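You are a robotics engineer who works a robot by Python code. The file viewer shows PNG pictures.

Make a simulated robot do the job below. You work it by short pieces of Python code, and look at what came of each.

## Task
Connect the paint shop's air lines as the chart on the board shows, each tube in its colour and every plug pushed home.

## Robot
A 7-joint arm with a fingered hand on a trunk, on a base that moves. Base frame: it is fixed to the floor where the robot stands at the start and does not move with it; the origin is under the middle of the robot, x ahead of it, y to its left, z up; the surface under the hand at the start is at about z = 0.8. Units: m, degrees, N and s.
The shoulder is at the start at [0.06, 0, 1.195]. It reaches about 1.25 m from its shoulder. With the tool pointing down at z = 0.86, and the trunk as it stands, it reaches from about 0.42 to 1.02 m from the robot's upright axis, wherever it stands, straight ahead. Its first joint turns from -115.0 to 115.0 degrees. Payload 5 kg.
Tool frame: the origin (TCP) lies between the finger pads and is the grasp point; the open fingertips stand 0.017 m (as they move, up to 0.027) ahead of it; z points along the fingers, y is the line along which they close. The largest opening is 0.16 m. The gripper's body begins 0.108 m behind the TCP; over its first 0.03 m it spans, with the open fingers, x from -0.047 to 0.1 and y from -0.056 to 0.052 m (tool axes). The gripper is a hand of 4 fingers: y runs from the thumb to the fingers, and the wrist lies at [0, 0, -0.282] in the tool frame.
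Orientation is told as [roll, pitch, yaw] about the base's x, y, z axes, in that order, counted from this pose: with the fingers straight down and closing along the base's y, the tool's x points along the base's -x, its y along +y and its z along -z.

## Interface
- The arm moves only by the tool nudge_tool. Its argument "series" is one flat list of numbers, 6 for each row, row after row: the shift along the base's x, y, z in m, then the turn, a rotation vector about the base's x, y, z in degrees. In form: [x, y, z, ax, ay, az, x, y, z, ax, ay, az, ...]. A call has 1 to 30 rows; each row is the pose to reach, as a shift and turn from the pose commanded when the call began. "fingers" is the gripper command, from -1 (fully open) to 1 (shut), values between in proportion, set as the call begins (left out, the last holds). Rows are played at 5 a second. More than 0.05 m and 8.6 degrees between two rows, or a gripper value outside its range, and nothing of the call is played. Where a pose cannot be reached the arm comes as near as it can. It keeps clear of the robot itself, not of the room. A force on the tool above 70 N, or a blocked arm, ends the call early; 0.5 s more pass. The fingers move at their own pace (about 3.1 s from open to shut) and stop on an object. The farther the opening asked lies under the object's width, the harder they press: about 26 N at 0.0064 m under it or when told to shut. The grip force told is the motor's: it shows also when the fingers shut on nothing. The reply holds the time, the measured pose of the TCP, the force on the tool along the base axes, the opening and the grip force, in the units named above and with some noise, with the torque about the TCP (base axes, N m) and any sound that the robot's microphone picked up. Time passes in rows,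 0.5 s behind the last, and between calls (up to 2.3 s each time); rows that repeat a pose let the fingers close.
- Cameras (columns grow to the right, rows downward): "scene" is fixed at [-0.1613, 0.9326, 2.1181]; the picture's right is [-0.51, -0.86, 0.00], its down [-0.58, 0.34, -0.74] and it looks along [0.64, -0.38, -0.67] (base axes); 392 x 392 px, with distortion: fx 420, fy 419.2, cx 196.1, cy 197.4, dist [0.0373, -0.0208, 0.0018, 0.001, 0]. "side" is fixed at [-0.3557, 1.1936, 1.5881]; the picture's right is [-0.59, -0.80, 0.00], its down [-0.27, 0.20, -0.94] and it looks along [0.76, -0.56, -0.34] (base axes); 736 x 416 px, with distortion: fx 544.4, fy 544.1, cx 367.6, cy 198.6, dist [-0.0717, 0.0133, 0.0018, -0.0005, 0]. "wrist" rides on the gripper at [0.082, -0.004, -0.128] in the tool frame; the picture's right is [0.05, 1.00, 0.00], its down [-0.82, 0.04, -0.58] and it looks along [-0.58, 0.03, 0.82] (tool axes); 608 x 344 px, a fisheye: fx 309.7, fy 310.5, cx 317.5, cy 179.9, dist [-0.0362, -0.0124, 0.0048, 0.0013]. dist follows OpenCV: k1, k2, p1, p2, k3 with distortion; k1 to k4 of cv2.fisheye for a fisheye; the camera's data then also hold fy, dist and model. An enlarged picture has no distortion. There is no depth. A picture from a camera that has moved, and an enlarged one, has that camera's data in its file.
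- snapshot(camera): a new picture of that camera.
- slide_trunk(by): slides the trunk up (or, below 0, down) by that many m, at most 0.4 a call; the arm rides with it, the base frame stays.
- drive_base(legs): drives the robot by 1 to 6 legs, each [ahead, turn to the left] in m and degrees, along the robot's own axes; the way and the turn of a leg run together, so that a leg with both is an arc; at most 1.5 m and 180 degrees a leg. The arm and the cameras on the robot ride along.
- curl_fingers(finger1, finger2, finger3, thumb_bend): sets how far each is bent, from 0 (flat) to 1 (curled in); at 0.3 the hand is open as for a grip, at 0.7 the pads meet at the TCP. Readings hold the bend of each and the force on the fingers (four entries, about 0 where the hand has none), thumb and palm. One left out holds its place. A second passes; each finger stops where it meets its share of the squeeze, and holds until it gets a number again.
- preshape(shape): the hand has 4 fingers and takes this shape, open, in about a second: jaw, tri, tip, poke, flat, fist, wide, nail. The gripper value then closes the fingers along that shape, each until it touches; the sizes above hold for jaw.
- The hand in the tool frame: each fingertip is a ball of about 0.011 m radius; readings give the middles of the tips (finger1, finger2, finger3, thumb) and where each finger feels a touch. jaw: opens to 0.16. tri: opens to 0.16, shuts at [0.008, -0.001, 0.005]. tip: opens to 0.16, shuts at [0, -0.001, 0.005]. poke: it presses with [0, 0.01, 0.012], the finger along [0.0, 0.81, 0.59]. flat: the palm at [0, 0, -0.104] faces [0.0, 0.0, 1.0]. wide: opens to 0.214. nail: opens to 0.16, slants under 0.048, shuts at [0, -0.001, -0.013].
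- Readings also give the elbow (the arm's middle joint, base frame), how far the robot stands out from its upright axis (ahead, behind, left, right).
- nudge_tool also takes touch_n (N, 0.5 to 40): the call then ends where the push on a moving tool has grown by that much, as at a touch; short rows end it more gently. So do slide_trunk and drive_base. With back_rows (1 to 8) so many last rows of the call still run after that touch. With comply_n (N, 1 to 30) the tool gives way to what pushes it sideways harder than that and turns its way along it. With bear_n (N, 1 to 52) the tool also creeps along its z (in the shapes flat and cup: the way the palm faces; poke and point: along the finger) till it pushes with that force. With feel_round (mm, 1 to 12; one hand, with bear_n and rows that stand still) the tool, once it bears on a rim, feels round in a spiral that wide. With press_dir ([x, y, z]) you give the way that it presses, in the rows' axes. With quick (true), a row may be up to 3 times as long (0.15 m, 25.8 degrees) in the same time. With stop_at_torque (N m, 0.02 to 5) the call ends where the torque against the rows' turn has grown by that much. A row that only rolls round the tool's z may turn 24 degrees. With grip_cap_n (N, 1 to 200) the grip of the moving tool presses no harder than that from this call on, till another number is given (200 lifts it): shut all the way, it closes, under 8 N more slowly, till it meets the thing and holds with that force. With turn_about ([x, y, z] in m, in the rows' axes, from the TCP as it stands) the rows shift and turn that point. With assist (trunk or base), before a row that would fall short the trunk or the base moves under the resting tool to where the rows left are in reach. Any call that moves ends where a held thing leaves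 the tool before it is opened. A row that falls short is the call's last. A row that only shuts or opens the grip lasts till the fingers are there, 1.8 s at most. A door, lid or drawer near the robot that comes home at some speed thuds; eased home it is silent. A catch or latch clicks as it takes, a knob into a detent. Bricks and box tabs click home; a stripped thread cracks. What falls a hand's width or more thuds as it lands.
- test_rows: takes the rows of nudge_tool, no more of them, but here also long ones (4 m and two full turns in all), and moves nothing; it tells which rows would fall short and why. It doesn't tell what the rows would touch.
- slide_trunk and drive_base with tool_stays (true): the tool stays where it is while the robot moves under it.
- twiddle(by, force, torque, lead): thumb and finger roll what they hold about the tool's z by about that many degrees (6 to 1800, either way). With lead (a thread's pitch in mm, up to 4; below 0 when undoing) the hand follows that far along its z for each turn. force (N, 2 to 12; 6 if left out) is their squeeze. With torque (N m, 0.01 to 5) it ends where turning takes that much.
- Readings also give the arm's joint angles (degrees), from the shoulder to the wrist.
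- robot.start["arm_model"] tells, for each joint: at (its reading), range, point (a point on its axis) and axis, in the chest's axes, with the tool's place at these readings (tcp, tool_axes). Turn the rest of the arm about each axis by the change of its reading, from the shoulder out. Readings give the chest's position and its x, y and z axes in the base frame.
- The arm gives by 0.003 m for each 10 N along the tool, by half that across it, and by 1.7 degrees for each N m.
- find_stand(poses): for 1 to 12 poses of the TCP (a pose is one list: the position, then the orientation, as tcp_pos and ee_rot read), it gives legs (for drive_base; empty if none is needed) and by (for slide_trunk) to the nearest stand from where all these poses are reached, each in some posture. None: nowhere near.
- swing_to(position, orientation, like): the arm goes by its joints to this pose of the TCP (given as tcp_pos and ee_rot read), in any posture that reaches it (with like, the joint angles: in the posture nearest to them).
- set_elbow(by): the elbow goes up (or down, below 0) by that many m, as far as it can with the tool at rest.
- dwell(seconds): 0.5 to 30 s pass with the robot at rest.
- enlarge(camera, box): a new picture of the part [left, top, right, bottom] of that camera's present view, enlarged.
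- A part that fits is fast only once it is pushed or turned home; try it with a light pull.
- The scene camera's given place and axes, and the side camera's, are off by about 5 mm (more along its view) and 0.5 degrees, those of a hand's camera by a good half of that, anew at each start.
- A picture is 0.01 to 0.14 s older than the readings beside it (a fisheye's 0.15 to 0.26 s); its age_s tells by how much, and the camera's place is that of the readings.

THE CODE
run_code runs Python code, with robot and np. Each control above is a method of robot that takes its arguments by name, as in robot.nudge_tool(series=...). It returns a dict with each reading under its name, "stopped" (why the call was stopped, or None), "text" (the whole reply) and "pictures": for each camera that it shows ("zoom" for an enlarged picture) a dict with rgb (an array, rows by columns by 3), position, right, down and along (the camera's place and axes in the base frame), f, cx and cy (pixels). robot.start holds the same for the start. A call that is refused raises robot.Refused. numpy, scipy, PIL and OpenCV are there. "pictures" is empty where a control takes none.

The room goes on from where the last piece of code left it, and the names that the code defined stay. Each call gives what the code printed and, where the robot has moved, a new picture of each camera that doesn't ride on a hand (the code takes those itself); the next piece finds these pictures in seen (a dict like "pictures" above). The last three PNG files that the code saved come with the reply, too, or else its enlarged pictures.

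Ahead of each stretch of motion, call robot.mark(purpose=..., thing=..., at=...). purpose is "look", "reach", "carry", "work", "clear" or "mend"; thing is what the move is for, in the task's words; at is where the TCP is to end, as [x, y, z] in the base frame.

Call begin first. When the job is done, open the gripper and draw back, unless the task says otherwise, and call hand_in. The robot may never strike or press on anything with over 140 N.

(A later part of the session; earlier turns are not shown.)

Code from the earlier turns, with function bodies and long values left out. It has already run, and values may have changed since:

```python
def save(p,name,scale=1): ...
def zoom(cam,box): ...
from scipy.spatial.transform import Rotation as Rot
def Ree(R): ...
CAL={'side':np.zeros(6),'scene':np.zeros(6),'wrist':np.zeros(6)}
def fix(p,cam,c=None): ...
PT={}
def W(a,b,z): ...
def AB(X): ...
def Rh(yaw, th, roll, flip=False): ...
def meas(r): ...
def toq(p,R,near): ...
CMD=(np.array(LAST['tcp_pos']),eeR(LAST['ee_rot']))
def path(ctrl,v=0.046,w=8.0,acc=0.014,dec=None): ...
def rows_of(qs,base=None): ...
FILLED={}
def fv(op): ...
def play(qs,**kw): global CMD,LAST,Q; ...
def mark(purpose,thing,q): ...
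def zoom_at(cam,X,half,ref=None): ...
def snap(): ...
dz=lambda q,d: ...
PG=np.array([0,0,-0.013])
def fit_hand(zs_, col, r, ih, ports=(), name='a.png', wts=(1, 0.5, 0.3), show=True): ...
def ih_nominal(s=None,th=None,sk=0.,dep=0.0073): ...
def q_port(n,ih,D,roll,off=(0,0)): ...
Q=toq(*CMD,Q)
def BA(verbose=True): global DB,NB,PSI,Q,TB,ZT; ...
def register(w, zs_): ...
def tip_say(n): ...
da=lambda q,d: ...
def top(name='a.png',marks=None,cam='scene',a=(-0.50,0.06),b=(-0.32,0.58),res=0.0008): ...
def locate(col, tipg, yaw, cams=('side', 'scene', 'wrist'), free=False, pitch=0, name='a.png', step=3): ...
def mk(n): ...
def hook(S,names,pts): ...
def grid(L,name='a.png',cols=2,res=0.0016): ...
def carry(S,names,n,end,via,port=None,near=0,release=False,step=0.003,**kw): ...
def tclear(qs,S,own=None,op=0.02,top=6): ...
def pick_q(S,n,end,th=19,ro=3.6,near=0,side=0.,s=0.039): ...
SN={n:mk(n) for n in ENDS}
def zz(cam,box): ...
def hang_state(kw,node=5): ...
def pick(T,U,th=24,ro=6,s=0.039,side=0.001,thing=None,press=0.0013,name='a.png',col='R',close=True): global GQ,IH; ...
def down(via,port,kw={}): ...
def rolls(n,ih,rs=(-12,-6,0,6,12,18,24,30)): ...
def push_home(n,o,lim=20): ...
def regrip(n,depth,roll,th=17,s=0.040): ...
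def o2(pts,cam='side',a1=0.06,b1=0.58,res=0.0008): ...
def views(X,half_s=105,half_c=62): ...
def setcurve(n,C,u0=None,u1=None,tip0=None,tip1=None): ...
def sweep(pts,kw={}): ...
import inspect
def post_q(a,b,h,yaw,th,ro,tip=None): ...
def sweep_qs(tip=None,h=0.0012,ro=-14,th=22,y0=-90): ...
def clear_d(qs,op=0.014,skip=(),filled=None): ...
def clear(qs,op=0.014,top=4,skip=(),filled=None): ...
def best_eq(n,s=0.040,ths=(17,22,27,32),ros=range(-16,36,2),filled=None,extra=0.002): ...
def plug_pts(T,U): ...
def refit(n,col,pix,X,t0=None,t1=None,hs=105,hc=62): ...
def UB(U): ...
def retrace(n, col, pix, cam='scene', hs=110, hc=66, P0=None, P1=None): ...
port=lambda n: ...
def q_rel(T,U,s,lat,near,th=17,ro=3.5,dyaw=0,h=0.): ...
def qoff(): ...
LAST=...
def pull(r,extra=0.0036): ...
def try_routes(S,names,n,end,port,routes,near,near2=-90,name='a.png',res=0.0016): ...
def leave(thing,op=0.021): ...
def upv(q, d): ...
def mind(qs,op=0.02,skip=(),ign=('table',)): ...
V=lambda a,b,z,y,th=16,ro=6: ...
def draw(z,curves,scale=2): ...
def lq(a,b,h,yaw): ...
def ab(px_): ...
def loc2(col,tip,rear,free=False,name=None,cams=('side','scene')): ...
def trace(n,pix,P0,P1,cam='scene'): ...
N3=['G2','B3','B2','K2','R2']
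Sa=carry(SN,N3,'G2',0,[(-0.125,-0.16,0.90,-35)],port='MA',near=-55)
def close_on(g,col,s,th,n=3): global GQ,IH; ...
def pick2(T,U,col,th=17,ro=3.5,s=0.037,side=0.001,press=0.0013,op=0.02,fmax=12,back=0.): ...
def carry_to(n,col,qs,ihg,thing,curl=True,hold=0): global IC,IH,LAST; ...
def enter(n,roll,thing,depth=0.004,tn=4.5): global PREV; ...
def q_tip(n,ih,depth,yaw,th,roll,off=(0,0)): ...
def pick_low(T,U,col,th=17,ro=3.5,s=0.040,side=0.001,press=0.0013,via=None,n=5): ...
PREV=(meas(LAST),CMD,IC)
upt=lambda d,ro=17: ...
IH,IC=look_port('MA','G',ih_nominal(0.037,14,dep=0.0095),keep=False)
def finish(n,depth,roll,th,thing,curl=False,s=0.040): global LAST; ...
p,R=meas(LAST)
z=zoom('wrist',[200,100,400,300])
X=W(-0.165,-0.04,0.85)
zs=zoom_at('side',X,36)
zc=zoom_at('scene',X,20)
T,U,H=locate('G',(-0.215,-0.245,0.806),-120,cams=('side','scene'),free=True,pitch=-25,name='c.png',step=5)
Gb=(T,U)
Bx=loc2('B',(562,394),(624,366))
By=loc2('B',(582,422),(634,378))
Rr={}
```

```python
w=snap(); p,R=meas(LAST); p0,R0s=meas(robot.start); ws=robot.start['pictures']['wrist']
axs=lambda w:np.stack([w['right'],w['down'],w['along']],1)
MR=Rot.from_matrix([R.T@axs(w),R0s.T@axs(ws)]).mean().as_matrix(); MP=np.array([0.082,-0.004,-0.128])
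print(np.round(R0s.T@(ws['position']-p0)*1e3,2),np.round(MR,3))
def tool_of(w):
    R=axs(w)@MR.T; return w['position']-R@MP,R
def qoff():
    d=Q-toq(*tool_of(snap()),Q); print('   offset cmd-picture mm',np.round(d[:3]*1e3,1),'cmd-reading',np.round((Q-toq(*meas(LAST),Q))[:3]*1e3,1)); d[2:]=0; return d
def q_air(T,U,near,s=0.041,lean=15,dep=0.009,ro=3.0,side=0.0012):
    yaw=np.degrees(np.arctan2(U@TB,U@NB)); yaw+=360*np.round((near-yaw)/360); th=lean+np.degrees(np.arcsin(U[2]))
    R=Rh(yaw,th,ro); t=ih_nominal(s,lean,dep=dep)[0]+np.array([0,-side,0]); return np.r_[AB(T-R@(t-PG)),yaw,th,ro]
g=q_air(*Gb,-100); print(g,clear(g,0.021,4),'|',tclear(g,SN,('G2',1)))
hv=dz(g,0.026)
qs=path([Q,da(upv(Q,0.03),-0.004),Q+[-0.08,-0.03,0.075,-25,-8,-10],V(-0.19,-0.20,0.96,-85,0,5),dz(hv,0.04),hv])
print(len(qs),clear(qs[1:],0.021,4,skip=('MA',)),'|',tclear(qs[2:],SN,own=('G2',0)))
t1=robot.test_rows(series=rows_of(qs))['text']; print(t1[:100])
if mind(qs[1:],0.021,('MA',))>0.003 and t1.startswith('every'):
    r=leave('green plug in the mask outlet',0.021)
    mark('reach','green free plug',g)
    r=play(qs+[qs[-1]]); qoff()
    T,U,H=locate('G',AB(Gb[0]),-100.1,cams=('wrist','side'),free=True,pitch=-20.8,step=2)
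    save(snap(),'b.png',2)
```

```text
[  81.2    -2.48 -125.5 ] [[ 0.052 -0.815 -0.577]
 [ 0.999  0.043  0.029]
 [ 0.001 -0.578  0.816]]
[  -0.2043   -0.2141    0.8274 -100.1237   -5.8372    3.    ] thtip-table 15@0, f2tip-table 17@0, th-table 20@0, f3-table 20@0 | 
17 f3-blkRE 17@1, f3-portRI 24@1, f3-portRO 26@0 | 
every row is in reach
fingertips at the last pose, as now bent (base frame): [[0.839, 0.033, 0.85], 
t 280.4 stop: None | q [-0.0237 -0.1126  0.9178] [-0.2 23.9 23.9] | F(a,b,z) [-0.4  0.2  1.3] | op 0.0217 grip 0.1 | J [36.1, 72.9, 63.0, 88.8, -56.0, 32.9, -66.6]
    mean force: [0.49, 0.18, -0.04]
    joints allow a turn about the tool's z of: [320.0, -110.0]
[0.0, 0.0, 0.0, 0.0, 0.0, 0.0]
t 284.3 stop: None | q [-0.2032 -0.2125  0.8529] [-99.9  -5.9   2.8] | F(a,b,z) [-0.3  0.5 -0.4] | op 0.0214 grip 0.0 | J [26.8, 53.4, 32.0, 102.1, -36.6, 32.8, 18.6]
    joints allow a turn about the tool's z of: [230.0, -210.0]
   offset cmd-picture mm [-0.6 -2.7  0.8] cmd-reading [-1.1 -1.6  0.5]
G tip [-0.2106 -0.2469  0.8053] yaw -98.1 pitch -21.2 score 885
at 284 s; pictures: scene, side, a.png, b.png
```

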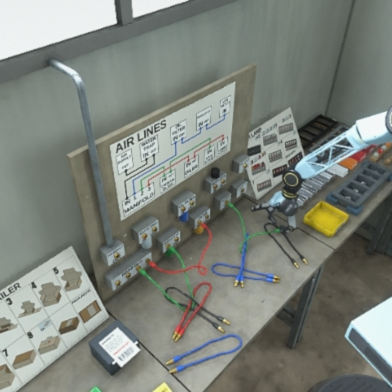

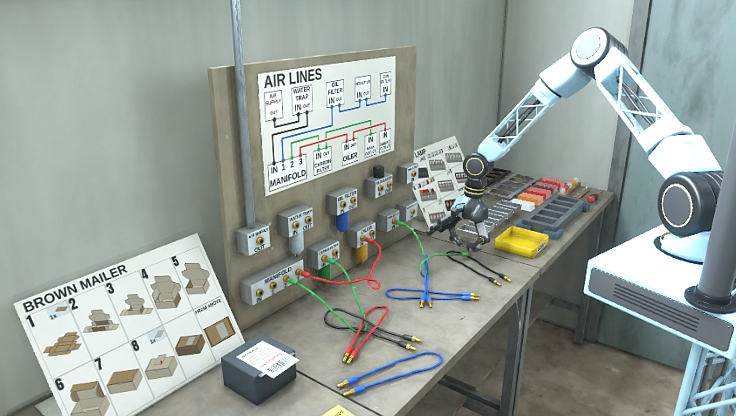

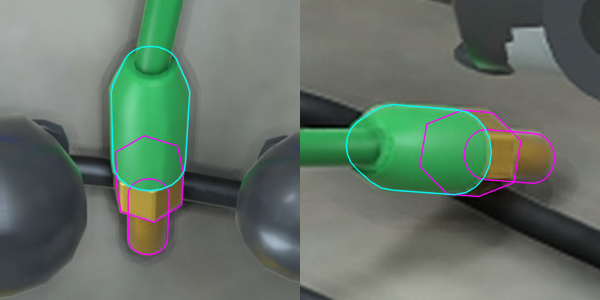

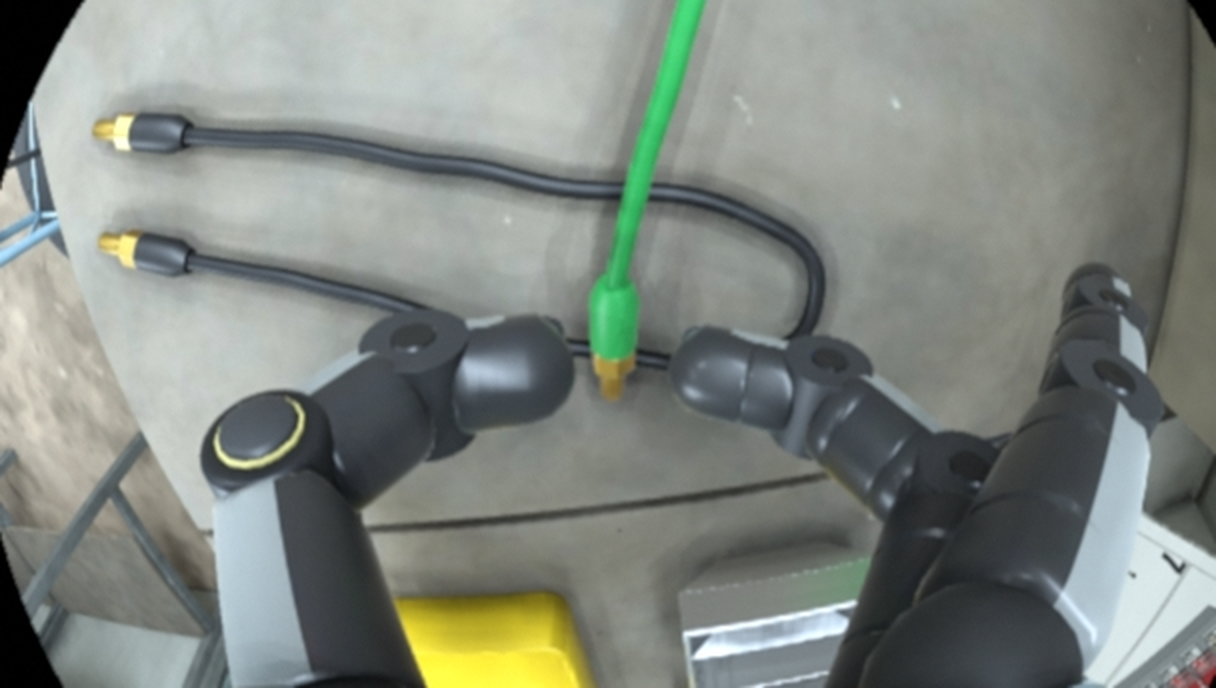

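```python
def rp(w):
    p,R=tool_of(w); r2=dict(LAST); r2['tcp_pos']=p; r2['ee_rot']=Ree(R); return r2
def close_on(g,col,s,lean,n=3,dep=0.009):
    global IH,GQ
    GQ=g; r=play([g]*n,fingers=1.0); print(r['finger forces'],r['fingertips'][1],r['fingertips'][3])
    w=snap(); zw=zoom_at('wrist',W(*g[:3]),80,w)
    IH,_=fit_hand([zw],col,rp(w),ih_nominal(s,lean,dep=dep),name='a.png'); return r
g=q_air(T,U,-100,s=0.040,lean=15,dep=0.0082)+qoff()*0.7
qs=path([Q,dz(g,0.010),g],v=0.009,w=4,acc=0.005,dec=0.002); print(g,clear(qs,0.021,3))
r=play(qs); print(r['finger forces'])
w=snap(); zw=zoom_at('wrist',W(*g[:3]),80,w); zs=zoom_at('side',W(*g[:3]),30)
ih0,_=fit_hand([zw,zs],'G',rp(w),ih_nominal(0.040,15,dep=0.0082),name='b.png',wts=(1,0.6))
```

```text
offset cmd-picture mm [-0.6 -2.7  0.8] cmd-reading [-1.1 -1.6  0.5]
[ -0.2062  -0.2149   0.8274 -98.1413  -6.198    3.    ] thtip-table 15@5, f2tip-table 17@5, f3-table 20@5
t 286.0 stop: None | q [-0.2067 -0.2148  0.8268] [-98.2  -6.2   2.5] | F(a,b,z) [-0.6 -0.   0.5] | op 0.0214 grip 0.0 | J [26.6, 55.8, 31.2, 101.6, -37.5, 31.8, 17.0]
    joints allow a turn about the tool's z of: [230.0, -210.0]
[0.0, 0.0, 0.1, 0.0, 0.0, 0.1]
in hand: s 39.4 depth 8.2 side -1.0 | lean 14.2 skew 2.1 | score 669 [-0.5  1.   0.  -2.1  0.8 77.4]
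at 286 s; pictures: scene, side, b.png
```

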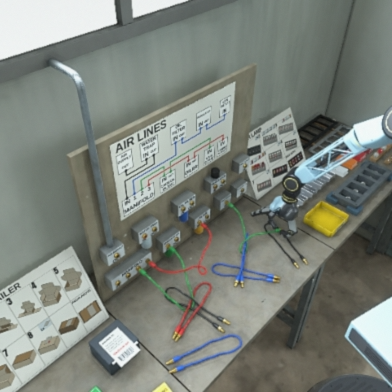

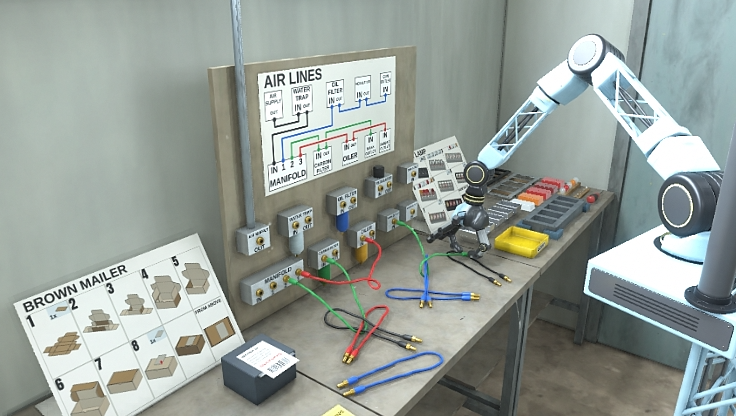

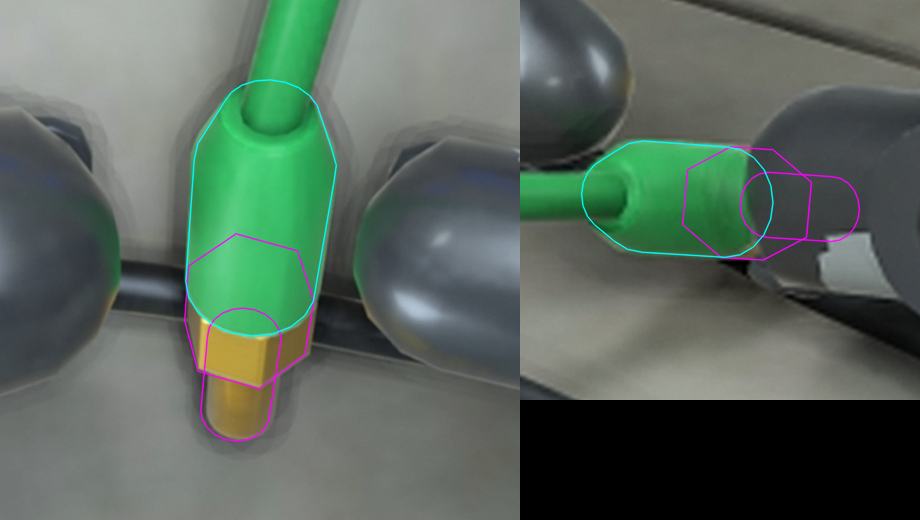

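```python
r=close_on(Q.copy(),'G',0.040,14,n=4)
```

```text
t 288.2 stop: None | q [-0.2066 -0.2149  0.827 ] [-98.2  -6.2   2.5] | F(a,b,z) [-0.2 -0.  -0.4] | op 0.0024 grip 26.1 | J [26.6, 55.7, 31.2, 101.5, -37.5, 31.8, 17.0]
    mean force: [0.1, -0.08, -0.13]
    touch: [-, [0.0028, 0.004, -0.0025], -, [0.0015, -0.0094, -0.0003]]
    joints allow a turn about the tool's z of: [230.0, -210.0]
[0.1, 22.1, 0.0, 0.1, 21.9, 0.0] [0.0, 0.0107, -0.0117] [-0.0004, -0.0171, -0.0137]
in hand: s 36.8 depth 10.4 side 3.9 | lean 7.4 skew -0.4 | score 443 [ -2.   -3.9  -1.7   0.4   6.6 110.8]
at 288 s; pictures: scene, side, a.png
```

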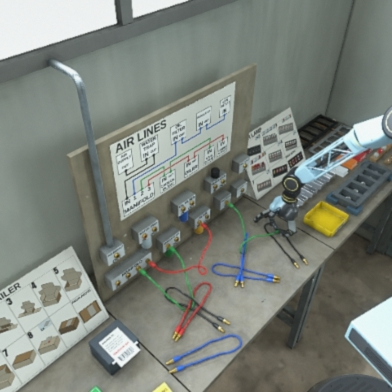

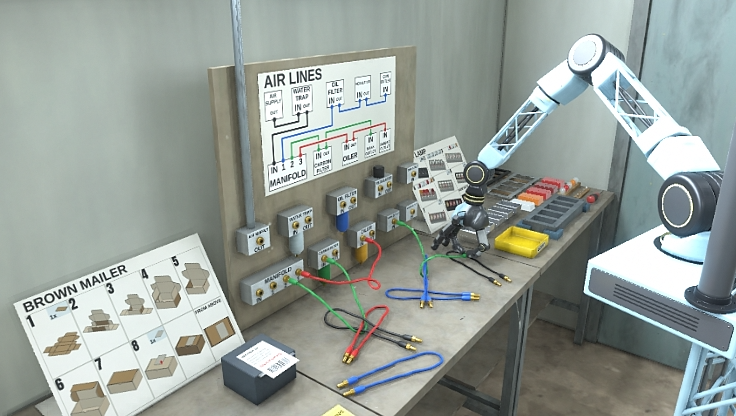

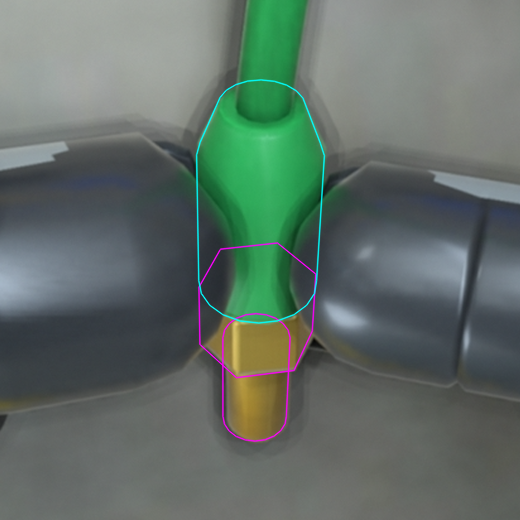

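```python
for lean,s in((3,0.036),(6,0.037),(13,0.042)):
    ih=ih_nominal(s,lean,dep=0.010)
    for dth in(0,3,6):
        L=[(mind(q_tip('CO',ih,0.004,0,lean+dth,ro),0.006,('CO',)),ro) for ro in range(16,36,2)]
        d,ro=max(L); print(lean,s,'pitch',dth,'roll',ro,clear(q_tip('CO',ih,0.004,0,lean+dth,ro),0.006,3,('CO',)))
```

```text
3 0.036 pitch 0 roll 24 body-portFI -4@0, body-portFO -4@0, body-blkOF -3@0
3 0.036 pitch 3 roll 24 body-portFI -0@0, body-portFO 1@0, body-blkOF 3@0
3 0.036 pitch 6 roll 24 body-portFI 6@0, f3-bowlWT 7@0, body-portFO 9@0
6 0.037 pitch 0 roll 24 body-portFI 0@0, body-portFO 2@0, body-blkOF 3@0
6 0.037 pitch 3 roll 24 body-portFI 6@0, f3-bowlWT 8@0, body-portFO 9@0
6 0.037 pitch 6 roll 28 body-portFI 11@0, f3-bowlWT 11@0, f2-plugCI 15@0
13 0.042 pitch 0 roll 28 body-portFI 15@0, f3-bowlWT 16@0, f2-plugCI 19@0
13 0.042 pitch 3 roll 32 f3-blkWT 19@0, f2tip-plugCI 20@0, f3-bowlWT 20@0
13 0.042 pitch 6 roll 34 f2tip-plugCI 19@0, f2-plugCI 19@0, f3-blkWT 19@0
at 288 s; pictures: none, as the robot has not moved
```

```python
mark('reach','green free plug: pinch at a steeper angle',Q)
r=play([Q],fingers=fv(0.020))
w=snap(); zw=zoom_at('wrist',W(*Q[:3]),80,w); zs=zoom_at('side',W(*Q[:3]),30)
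ih0,(T,U,_)=fit_hand([zw,zs],'G',rp(w),ih_nominal(0.039,14,dep=0.0082),name='b.png',wts=(1,0.6))
g=q_air(T,U,-100,s=0.0425,lean=21,dep=0.0088,side=0.002)+qoff(); print(Q,g)
r=play(path([Q,g],v=0.005,w=4,acc=0.004))
r=close_on(g,'G',0.042,19,n=3)
```

```text
t 290.0 stop: None | q [-0.2067 -0.2148  0.8269] [-98.2  -6.2   2.5] | F(a,b,z) [ 0.3 -0.4  0.1] | op 0.0207 grip 0.1 | J [26.6, 55.7, 31.2, 101.6, -37.5, 31.8, 17.0]
    mean force: [0.18, 0.0, 0.24]
    joints allow a turn about the tool's z of: [230.0, -210.0]
in hand: s 38.1 depth 10.8 side -2.0 | lean 7.8 skew 12.4 | score 701 [  0.8   2.2  -2.6 -12.7   6.2  92.6]
   offset cmd-picture mm [ 0.8 -1.1  0.7] cmd-reading [ 0.5 -0.   0.5]
[ -0.2062  -0.2149   0.8274 -98.1413  -6.198    3.    ] [  -0.2017   -0.2114    0.8259 -110.3238    6.7285    3.    ]
t 291.9 stop: None | q [-0.2025 -0.2101  0.8265] [-110.4    6.8    2.6] | F(a,b,z) [ 0.   0.  -0.8] | op 0.0206 grip 0.1 | J [9.8, 52.1, 16.2, 101.3, -39.7, 31.7, 39.3]
    joints allow a turn about the tool's z of: [210.0, -230.0]
t 293.8 stop: None | q [-0.2026 -0.2102  0.8266] [-110.4    6.8    2.6] | F(a,b,z) [-0.  -0.4  0.1] | op 0.0021 grip 26.1 | J [9.8, 52.1, 16.1, 101.3, -39.7, 31.8, 39.3]
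    mean force: [-0.03, 0.05, 0.13]
    touch: [-, [-0.0013, 0.0039, -0.0016], -, [0.0022, -0.0092, -0.0001]]
    joints allow a turn about the tool's z of: [210.0, -230.0]
[0.1, 22.2, 0.0, 0.1, 22.2, 0.0] [0.0003, 0.0117, -0.012] [0.0, -0.0166, -0.0128]
in hand: s 42.5 depth 9.8 side 3.6 | lean 18.4 skew -0.7 | score 361 [  0.6  -3.6  -0.8   0.7   0.6 107.9]
at 294 s; pictures: scene, side, b.png, a.png
```

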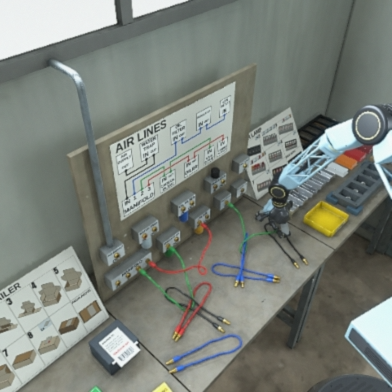

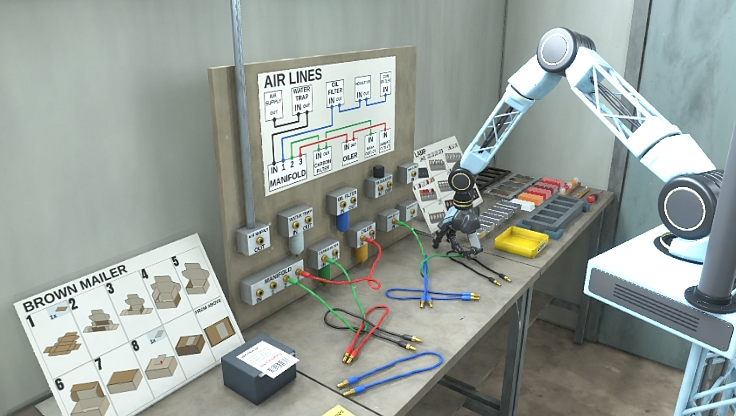

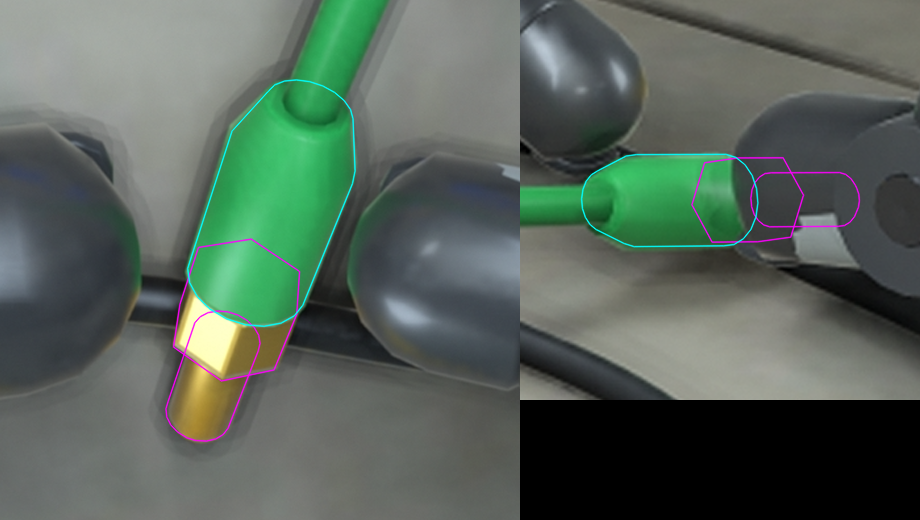

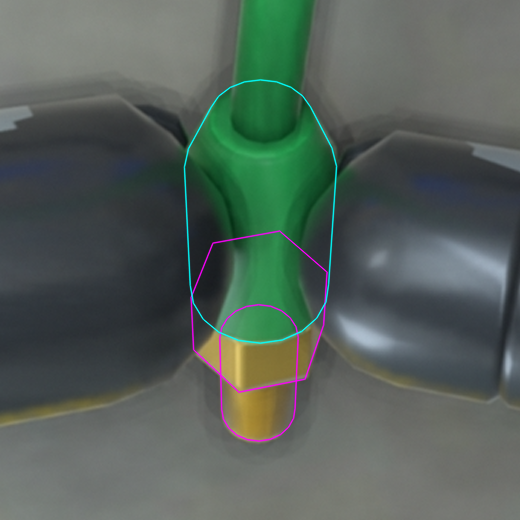

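```python
SRC=globals().setdefault('SRC',{})
src=inspect.getsource(fit_hand); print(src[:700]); SRC['fit_hand']=src.replace('0.5*(dep-7.3)**2','1.0*(dep-9.8)**2'); exec(SRC['fit_hand'],globals())
def look_port(n,col,ih,name='a.png',keep=False,wts=(1,0.6,0.3)):
    w=snap(); p,R=tool_of(w); X=p+R@(ih[0]-ih[1]*0.012)
    zs_=[zoom_at(c,X,{'wrist':85,'side':34,'scene':20}[c],w if c=='wrist' else None) for c in('wrist','side','scene')]
    e,L=register(w,zs_); c0=CAL['wrist'].copy()
    a,b=fix(w,'wrist',c0),fix(w,'wrist',c0+e); dR=axs(b)@axs(a).T
    p2=b['position']+dR@(p-a['position']); R2=dR@R     # the tool as the ports see it
    r2=dict(LAST); r2['tcp_pos']=p2; r2['ee_rot']=Ree(R2)
    CAL['wrist']=c0+e
    try: ih,(T,U,H)=fit_hand(zs_,col,r2,ih,ports=(n,),name=name,wts=wts)
    finally: CAL['wrist']=c0
    d=T-PT[n]; print('tip from port (a,b,z) mm',np.round([d@NB*1e3,d@TB*1e3,d[2]*1e3],1),'yaw %.1f pitch %.1f'%(np.degrees(np.arcsin(U@TB)),np.degrees(np.arcsin(U[2]))),'| tool seen - cmd mm',np.round(UB(p2-CMD[0])*1e3,1))
    pc,Rc=CMD
    return ih,(Rc.T@(T-pc),Rc.T@U,ih[2])
def carry_to(n,col,qs,ihg,thing,curl=True,hold=0):
    global IH,IC,LAST
    if mind(qs,0.006)<0.002: print('NOT MOVED'); return None
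    mark('carry',thing,qs[-1])
    r=play([Q]*hold+qs+([] if curl else [qs[-1]])); print(r['finger forces'])
    if not r['stopped']:
        if curl and r['finger forces'][1]>17: r=robot.curl_fingers(finger1=0.0,finger3=0.0); LAST=r; print(r['finger forces'],r['fingertips'])
        elif curl: print('GRIP LOW, not curled')
        IH,IC=look_port(n,col,ihg)
    return r
ihg=ih_nominal(0.042,14,dep=0.0098); ihg=(ihg[0]+[0,-0.0025,0],ihg[1],ihg[2]); RL=27
pre=q_port('CO',ihg,0.022,RL)
qs=path([Q,Q+[0,0.004,0.03,0,2,0],V(-0.205,-0.15,0.94,-85,12,6),V(-0.19,0.0,1.02,-40,14,14),V(-0.16,0.165,0.99,-5,14,25),da(pre,-0.03),pre],v=0.044,w=8,acc=0.008)
print(len(qs),clear(qs,0.006,5),'|',tclear(qs[3:],{k:SN[k] for k in('R2','G1','B3')}))
r=carry_to('CO','G',qs,ihg,'green free plug to carbon filter OUT')
```

```text
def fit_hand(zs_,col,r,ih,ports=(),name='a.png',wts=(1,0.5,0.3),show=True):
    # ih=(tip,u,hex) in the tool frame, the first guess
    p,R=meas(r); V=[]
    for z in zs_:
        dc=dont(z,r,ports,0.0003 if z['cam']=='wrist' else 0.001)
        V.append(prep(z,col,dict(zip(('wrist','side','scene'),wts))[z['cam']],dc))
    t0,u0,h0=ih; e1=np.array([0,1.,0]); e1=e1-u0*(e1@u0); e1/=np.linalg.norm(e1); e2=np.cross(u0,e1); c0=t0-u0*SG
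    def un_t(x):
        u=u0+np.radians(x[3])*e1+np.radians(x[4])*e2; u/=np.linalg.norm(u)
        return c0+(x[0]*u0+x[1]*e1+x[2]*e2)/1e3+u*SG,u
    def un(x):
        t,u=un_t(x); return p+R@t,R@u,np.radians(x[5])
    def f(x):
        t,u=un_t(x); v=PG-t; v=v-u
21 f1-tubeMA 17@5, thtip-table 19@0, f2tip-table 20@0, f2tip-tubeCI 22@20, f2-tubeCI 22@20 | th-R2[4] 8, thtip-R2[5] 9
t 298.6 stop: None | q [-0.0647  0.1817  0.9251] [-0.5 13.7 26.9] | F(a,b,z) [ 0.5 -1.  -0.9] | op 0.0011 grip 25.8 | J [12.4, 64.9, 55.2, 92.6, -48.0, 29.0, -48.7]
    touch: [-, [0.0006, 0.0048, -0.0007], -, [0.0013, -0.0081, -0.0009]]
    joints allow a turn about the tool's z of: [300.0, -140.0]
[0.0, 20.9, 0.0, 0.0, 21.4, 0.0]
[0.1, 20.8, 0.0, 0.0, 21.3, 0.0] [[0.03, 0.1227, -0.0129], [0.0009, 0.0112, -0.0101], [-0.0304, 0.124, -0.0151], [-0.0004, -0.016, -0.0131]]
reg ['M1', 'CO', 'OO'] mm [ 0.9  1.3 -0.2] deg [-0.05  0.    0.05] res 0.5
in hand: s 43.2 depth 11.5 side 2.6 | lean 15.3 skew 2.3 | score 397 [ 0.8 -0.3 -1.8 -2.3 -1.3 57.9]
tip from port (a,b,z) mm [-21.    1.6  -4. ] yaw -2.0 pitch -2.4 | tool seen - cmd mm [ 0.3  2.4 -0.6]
at 300 s; pictures: scene, side, a.png
```

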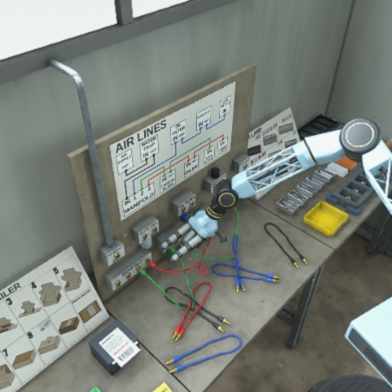

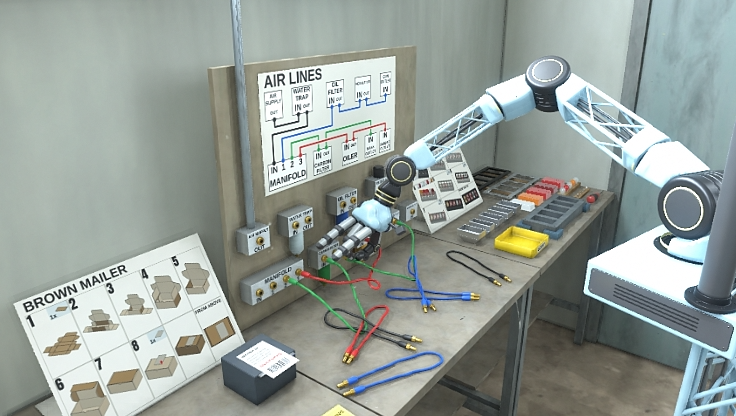

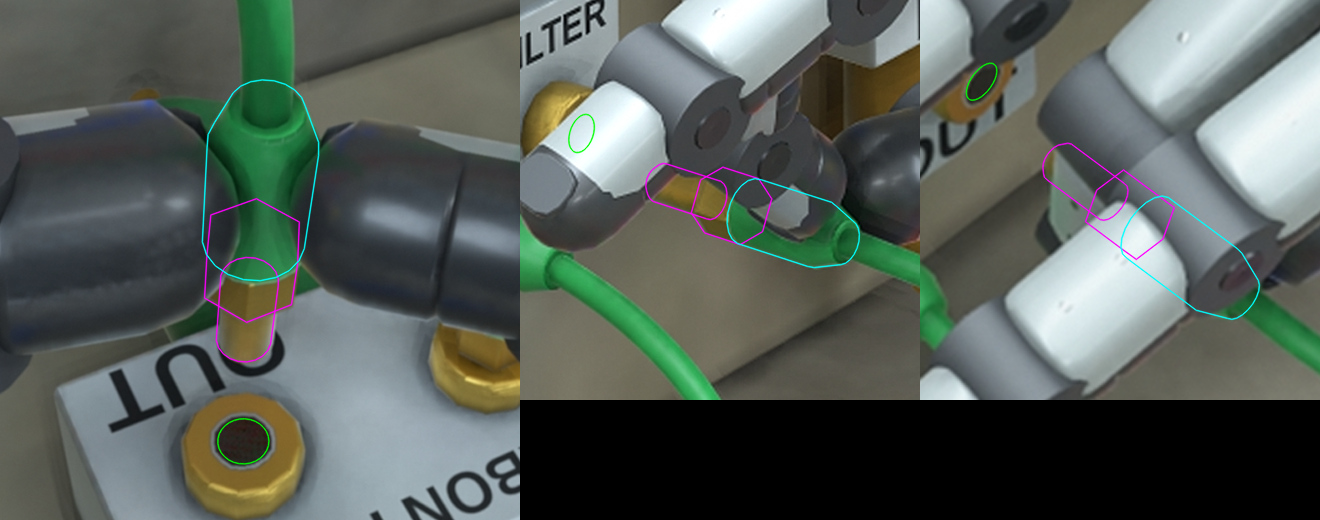

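```python
def enter(n,roll,thing,depth=0.009,tn=7,off=(0,0)):
    global PREV
    PREV=(tool_of(snap()),CMD,IC)
    home=q_port(n,IC,-0.0155,roll,off); near=q_port(n,IC,0.004,roll,off)
    qs=path([Q,da(near,-0.007),near],v=0.0048,w=2.0,acc=0.004,dec=0.0015); k=int(round((0.004+depth)/0.0018))
    qs+=[da(near,(0.004+depth)*i/k) for i in range(1,k+1)]
    print(len(qs),'end',qs[-1],clear(qs,0.006,4,skip=(n,)))
    if mind(qs,0.006,(n,))<0.001: print('NOT MOVED'); return None,None
    mark('work',thing,home)
    r=play(qs,touch_n=tn); o=tip_say(n); print(r['finger forces'])
    w=snap(); save(zoom_at('wrist',PT[n]-NB*0.008,50,w),'b.png',1)
    return r,o
r,o=enter('CO',27,'green plug into carbon filter OUT',depth=0.012)
```

```text
15 end [-0.0314  0.1777  0.9269  3.187  16.6904 27.    ] body-portFI 15@14, f3-bowlWT 15@14, f3-blkWT 17@14, body-portFO 18@14
t 303.3 stop: stopped in row 15: the force on the tool changed by as much as was asked; the commanded pose now lies on the row's line, as far along as the tool got | q [-0.034   0.178   0.9276] [ 2.8 16.6 26.7] | F(a,b,z) [-2.1 -1.2 -1.2] | op 0.1293 grip 21.2 | J [12.0, 67.2, 56.4, 88.2, -48.4, 30.5, -53.3]
    touch: [-, [-0.0003, 0.0064, -0.0014], -, [0.0005, -0.0073, -0.002]]
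    joints allow a turn about the tool's z of: [300.0, -130.0]
    stopped in row 15: the force on the tool changed by as much as was asked; the commanded pose now lies on the row's line, as far along as the tool got
   tip by readings mm [ 9.8 -1.8  2.9] yaw 0.1 pitch 0.1
[0.1, 22.2, 0.0, 0.1, 21.7, 0.1]
at 303 s; pictures: scene, side, b.png
```

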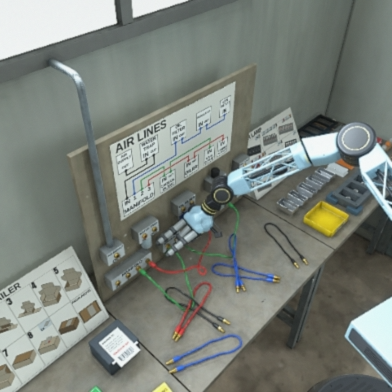

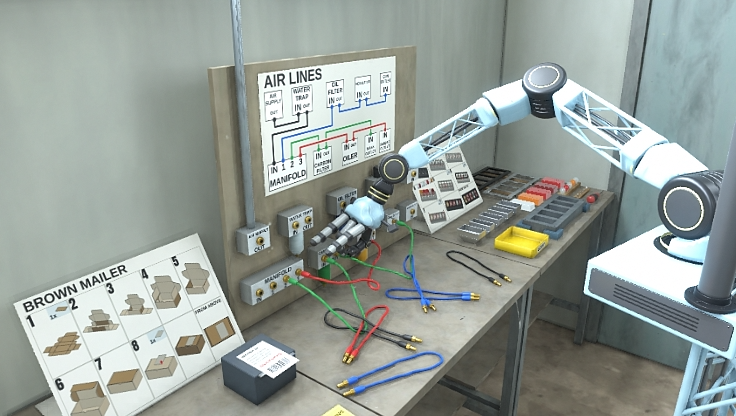

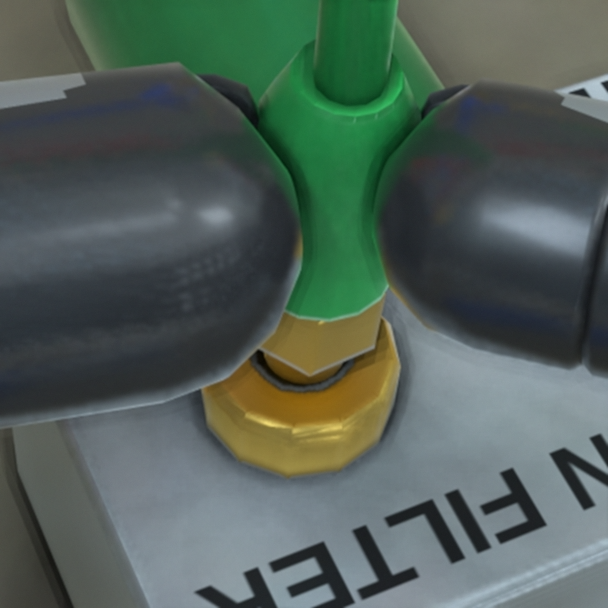

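```python
q0=Q+[0,0.0005,-0.0005,-1,0,0]
r=play([da(q0,0.002*i) for i in(1,2,3)]); print(r['finger forces'])
r=finish('CO',0.011,32,25,'green plug into carbon filter OUT: push home')
```

```text
t 304.3 stop: None | q [-0.0333  0.1785  0.9256] [ 2.2 16.5 26.7] | F(a,b,z) [-12.2  -1.4  -0.1] | op 0.129 grip 22.9 | J [11.7, 67.2, 56.1, 87.8, -48.2, 30.5, -52.9]
    touch: [-, [0.0003, 0.005, -0.001], -, [0.0023, -0.0071, -0.0016]]
    joints allow a turn about the tool's z of: [300.0, -130.0]
[0.0, 23.6, 0.0, 0.0, 23.0, 0.1]
f2tip-plugCI 10@0, f3-bowlWT 12@0, f2-plugCI 13@0 | home f3-bowlWT 7@0, f2tip-plugCI 11@0, f2-plugCI 12@0
t 307.0 stop: None | q [-0.0304  0.184   0.9166] [-0.  24.9 32.3] | F(a,b,z) [-0.5 -0.5  1. ] | op 0.0198 grip 0.1 | J [10.3, 63.5, 48.3, 94.6, -51.7, 11.1, -42.8]
    joints allow a turn about the tool's z of: [320.0, -140.0]
t 308.4 stop: None | q [-0.0286  0.1846  0.9158] [ 0.1 24.9 32.3] | F(a,b,z) [ 0.8 -1.1  0.1] | op 0.0085 grip 26.2 | J [10.3, 63.6, 48.4, 94.5, -51.7, 11.3, -42.9]
    mean force: [0.34, -0.51, -0.11]
    touch: [-, [-0.0001, 0.0058, -0.0125], -, [-0.0007, -0.0091, -0.0147]]
    joints allow a turn about the tool's z of: [320.0, -140.0]
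[0.0, 21.1, 0.0, 0.0, 21.9, 0.1] [0.0, 0.0118, -0.0137] [0.0, -0.0177, -0.0151]
t 310.2 stop: None | q [-0.0226  0.1843  0.9161] [ 0.1 25.  32.3] | F(a,b,z) [-18.9  -0.3  -0.1] | op 0.0085 grip 25.9 | J [10.2, 64.6, 49.0, 93.1, -51.6, 12.3, -43.7]
    touch: [-, [-0.0005, 0.0042, -0.0127], -, [0.0002, -0.0084, -0.016]]
    joints allow a turn about the tool's z of: [320.0, -140.0]
    heard: snap
[0.1, 23.8, 0.0, 0.0, 25.6, 0.0]
t 311.1 stop: None | q [-0.0249  0.1852  0.9161] [ 0.1 25.1 32.3] | F(a,b,z) [ 4.4 -0.2 -1. ] | op 0.0074 grip 26.2 | J [10.1, 63.9, 48.5, 93.8, -51.6, 11.5, -43.3]
    touch: [-, [0.0002, 0.0052, -0.0124], -, [-0.0002, -0.0079, -0.0147]]
    joints allow a turn about the tool's z of: [320.0, -140.0]
SNAPPED
at 311 s; pictures: scene, side, b.png
```

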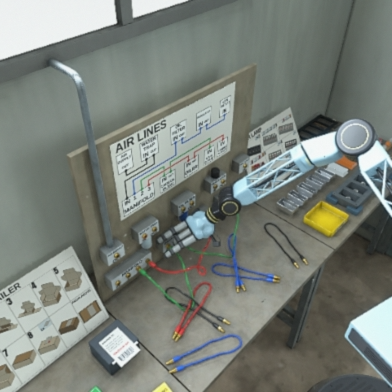

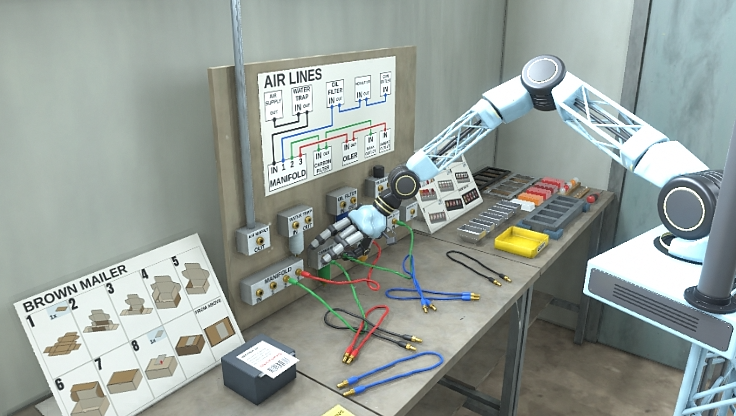

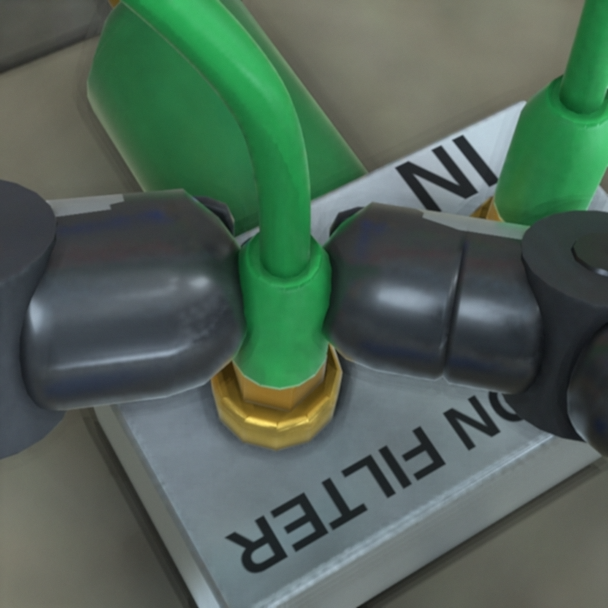

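```python
FILLED['CO']='G'
X=W(-0.2,0.03,0.83); save(zoom_at('side',X,75),'a.png',2); save(zoom_at('scene',X,48),'b.png',3); top('c.png')
```

```text
at 311 s; pictures: a.png, b.png, c.png
```

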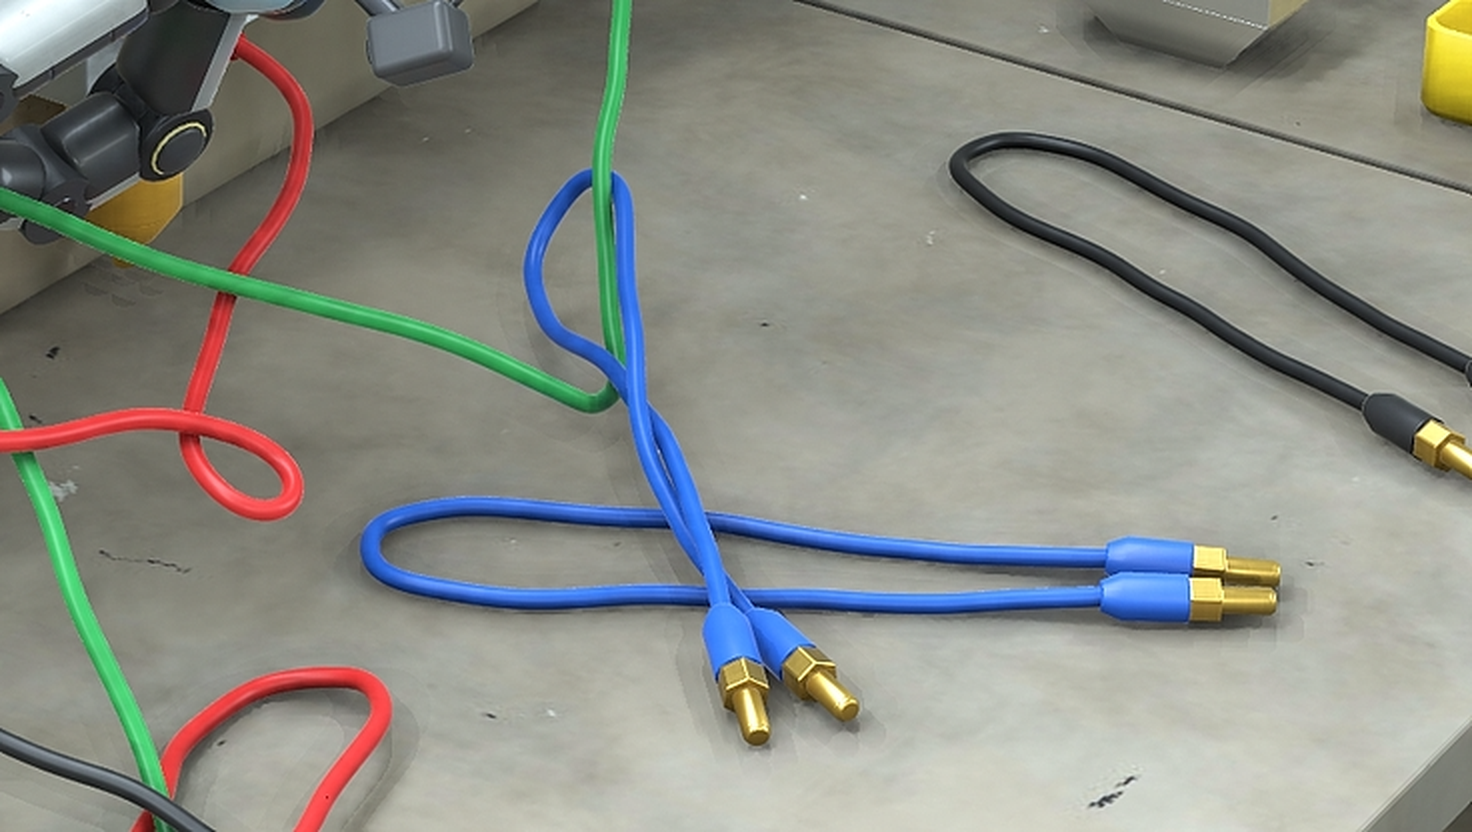

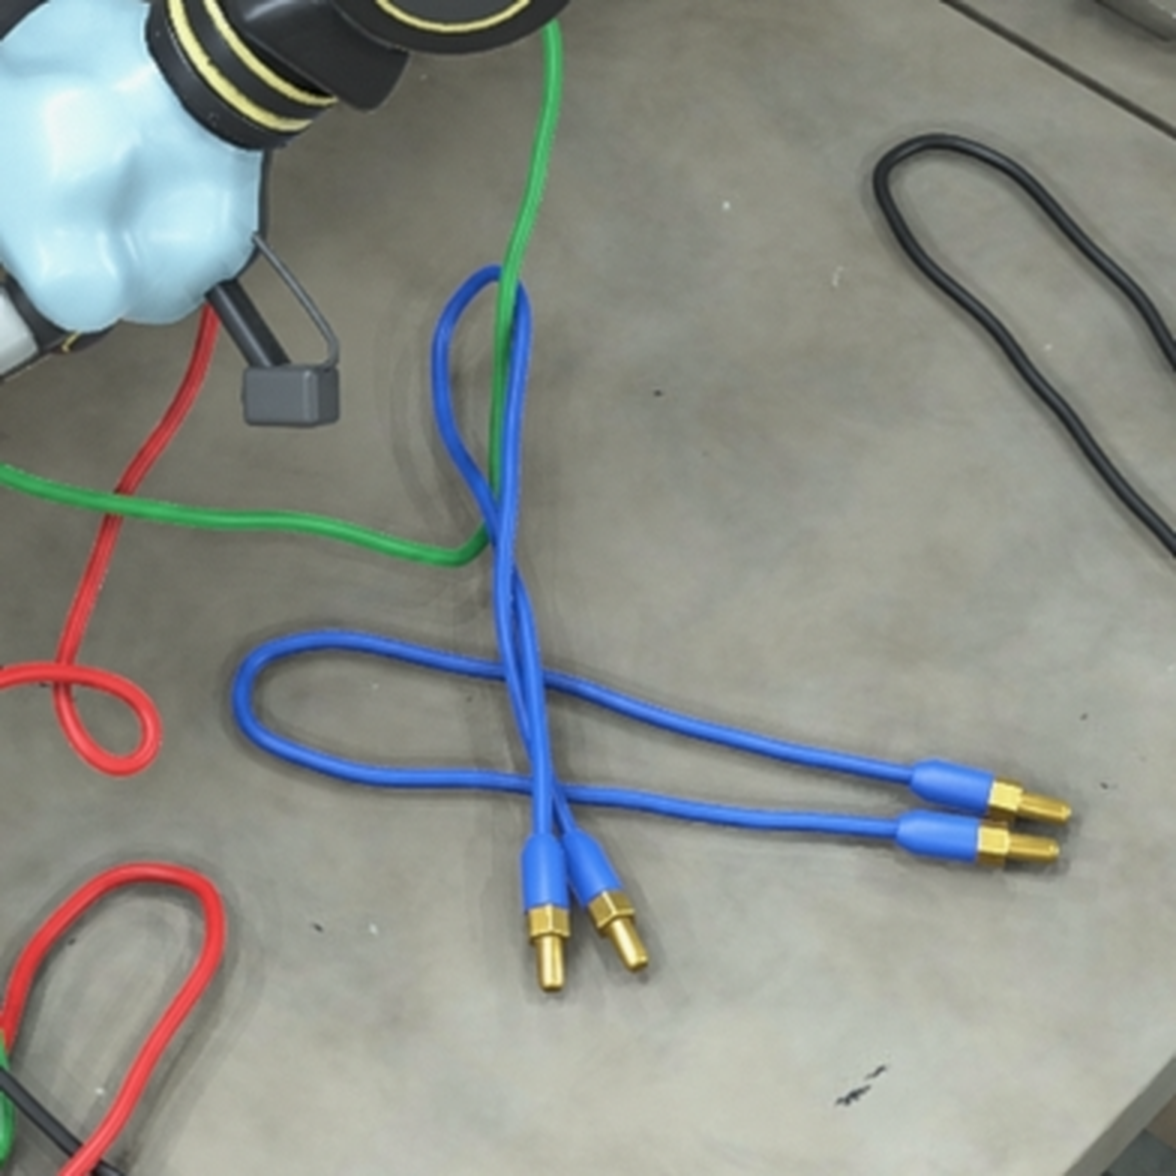

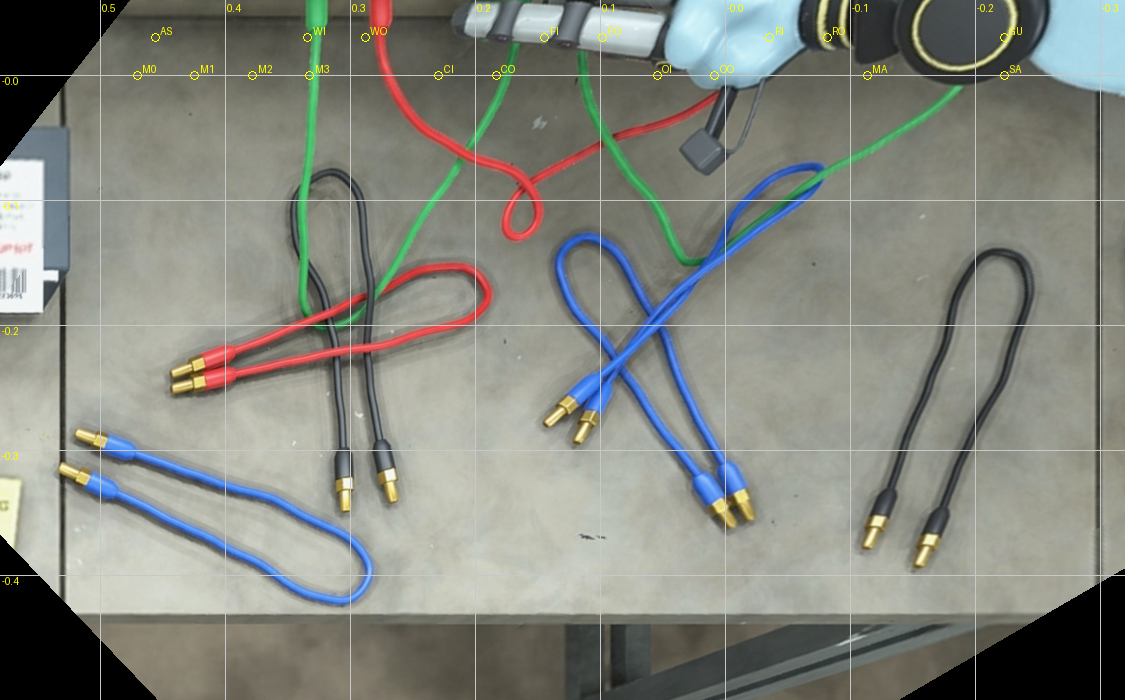

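```python
SN.update({k:Rr['mid'][k] for k in('G2','B3')})
C=retrace('G2','G',[(955,92,105),(880,140,88),(820,177,70),(760,220,55),(715,255,45),(688,262,44),(660,215,58),(625,165,80),(590,105,105)],P0=port('MA'),P1=port('CO'),hs=100,hc=60)
Bx=loc2('B',(545,424),(600,379)); By=loc2('B',(576,443),(603,385))
C=retrace('B3','B',[(650,325,30),(690,282,45),(718,248,52),(735,210,44),(770,178,36),(805,168,40),(822,174,50),(800,198,64),(750,232,62),(705,270,52),(665,310,34),(630,350,18)],P0=Bx,P1=By,hs=80,hc=50)
NL=['R1','K1','G1','R2']
Sp=hook(SN,NL,[(-0.215,0.345),(-0.245,0.35),(-0.275,0.36)])
g=pick_q(Sp,'R1',1,17,3.5,near=-250); print(g,tclear(g,Sp,('R1',1)))
grid([SN,Sp])
```

```text
G length 0.403 z mm [104, 104, 103, 101, 98, 94, 90, 85, 80, 76, 71, 65, 59, 50, 39, 28, 28, 35, 43, 52, 60, 68, 75, 82, 89, 95, 101, 106, 111, 113, 113]
B tip [-0.2782  0.1413  0.8032] yaw 133.1 pitch -8.3 score 705
B tip [-0.2938  0.1179  0.805 ] yaw 155.5 pitch -4.2 score 771
B length 0.455 z mm [10, 16, 20, 24, 27, 29, 31, 31, 28, 25, 21, 21, 23, 30, 39, 50, 56, 58, 58, 57, 57, 56, 54, 51, 46, 41, 35, 28, 21, 14, 9]
[  -0.3029    0.3918    0.8139 -236.9025   17.        3.5   ] f2tip-B1[5] 1, f1-B1[10] 1, f2-B1[6] 4, th-R1[0] 9
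at 311 s; pictures: a.png
```

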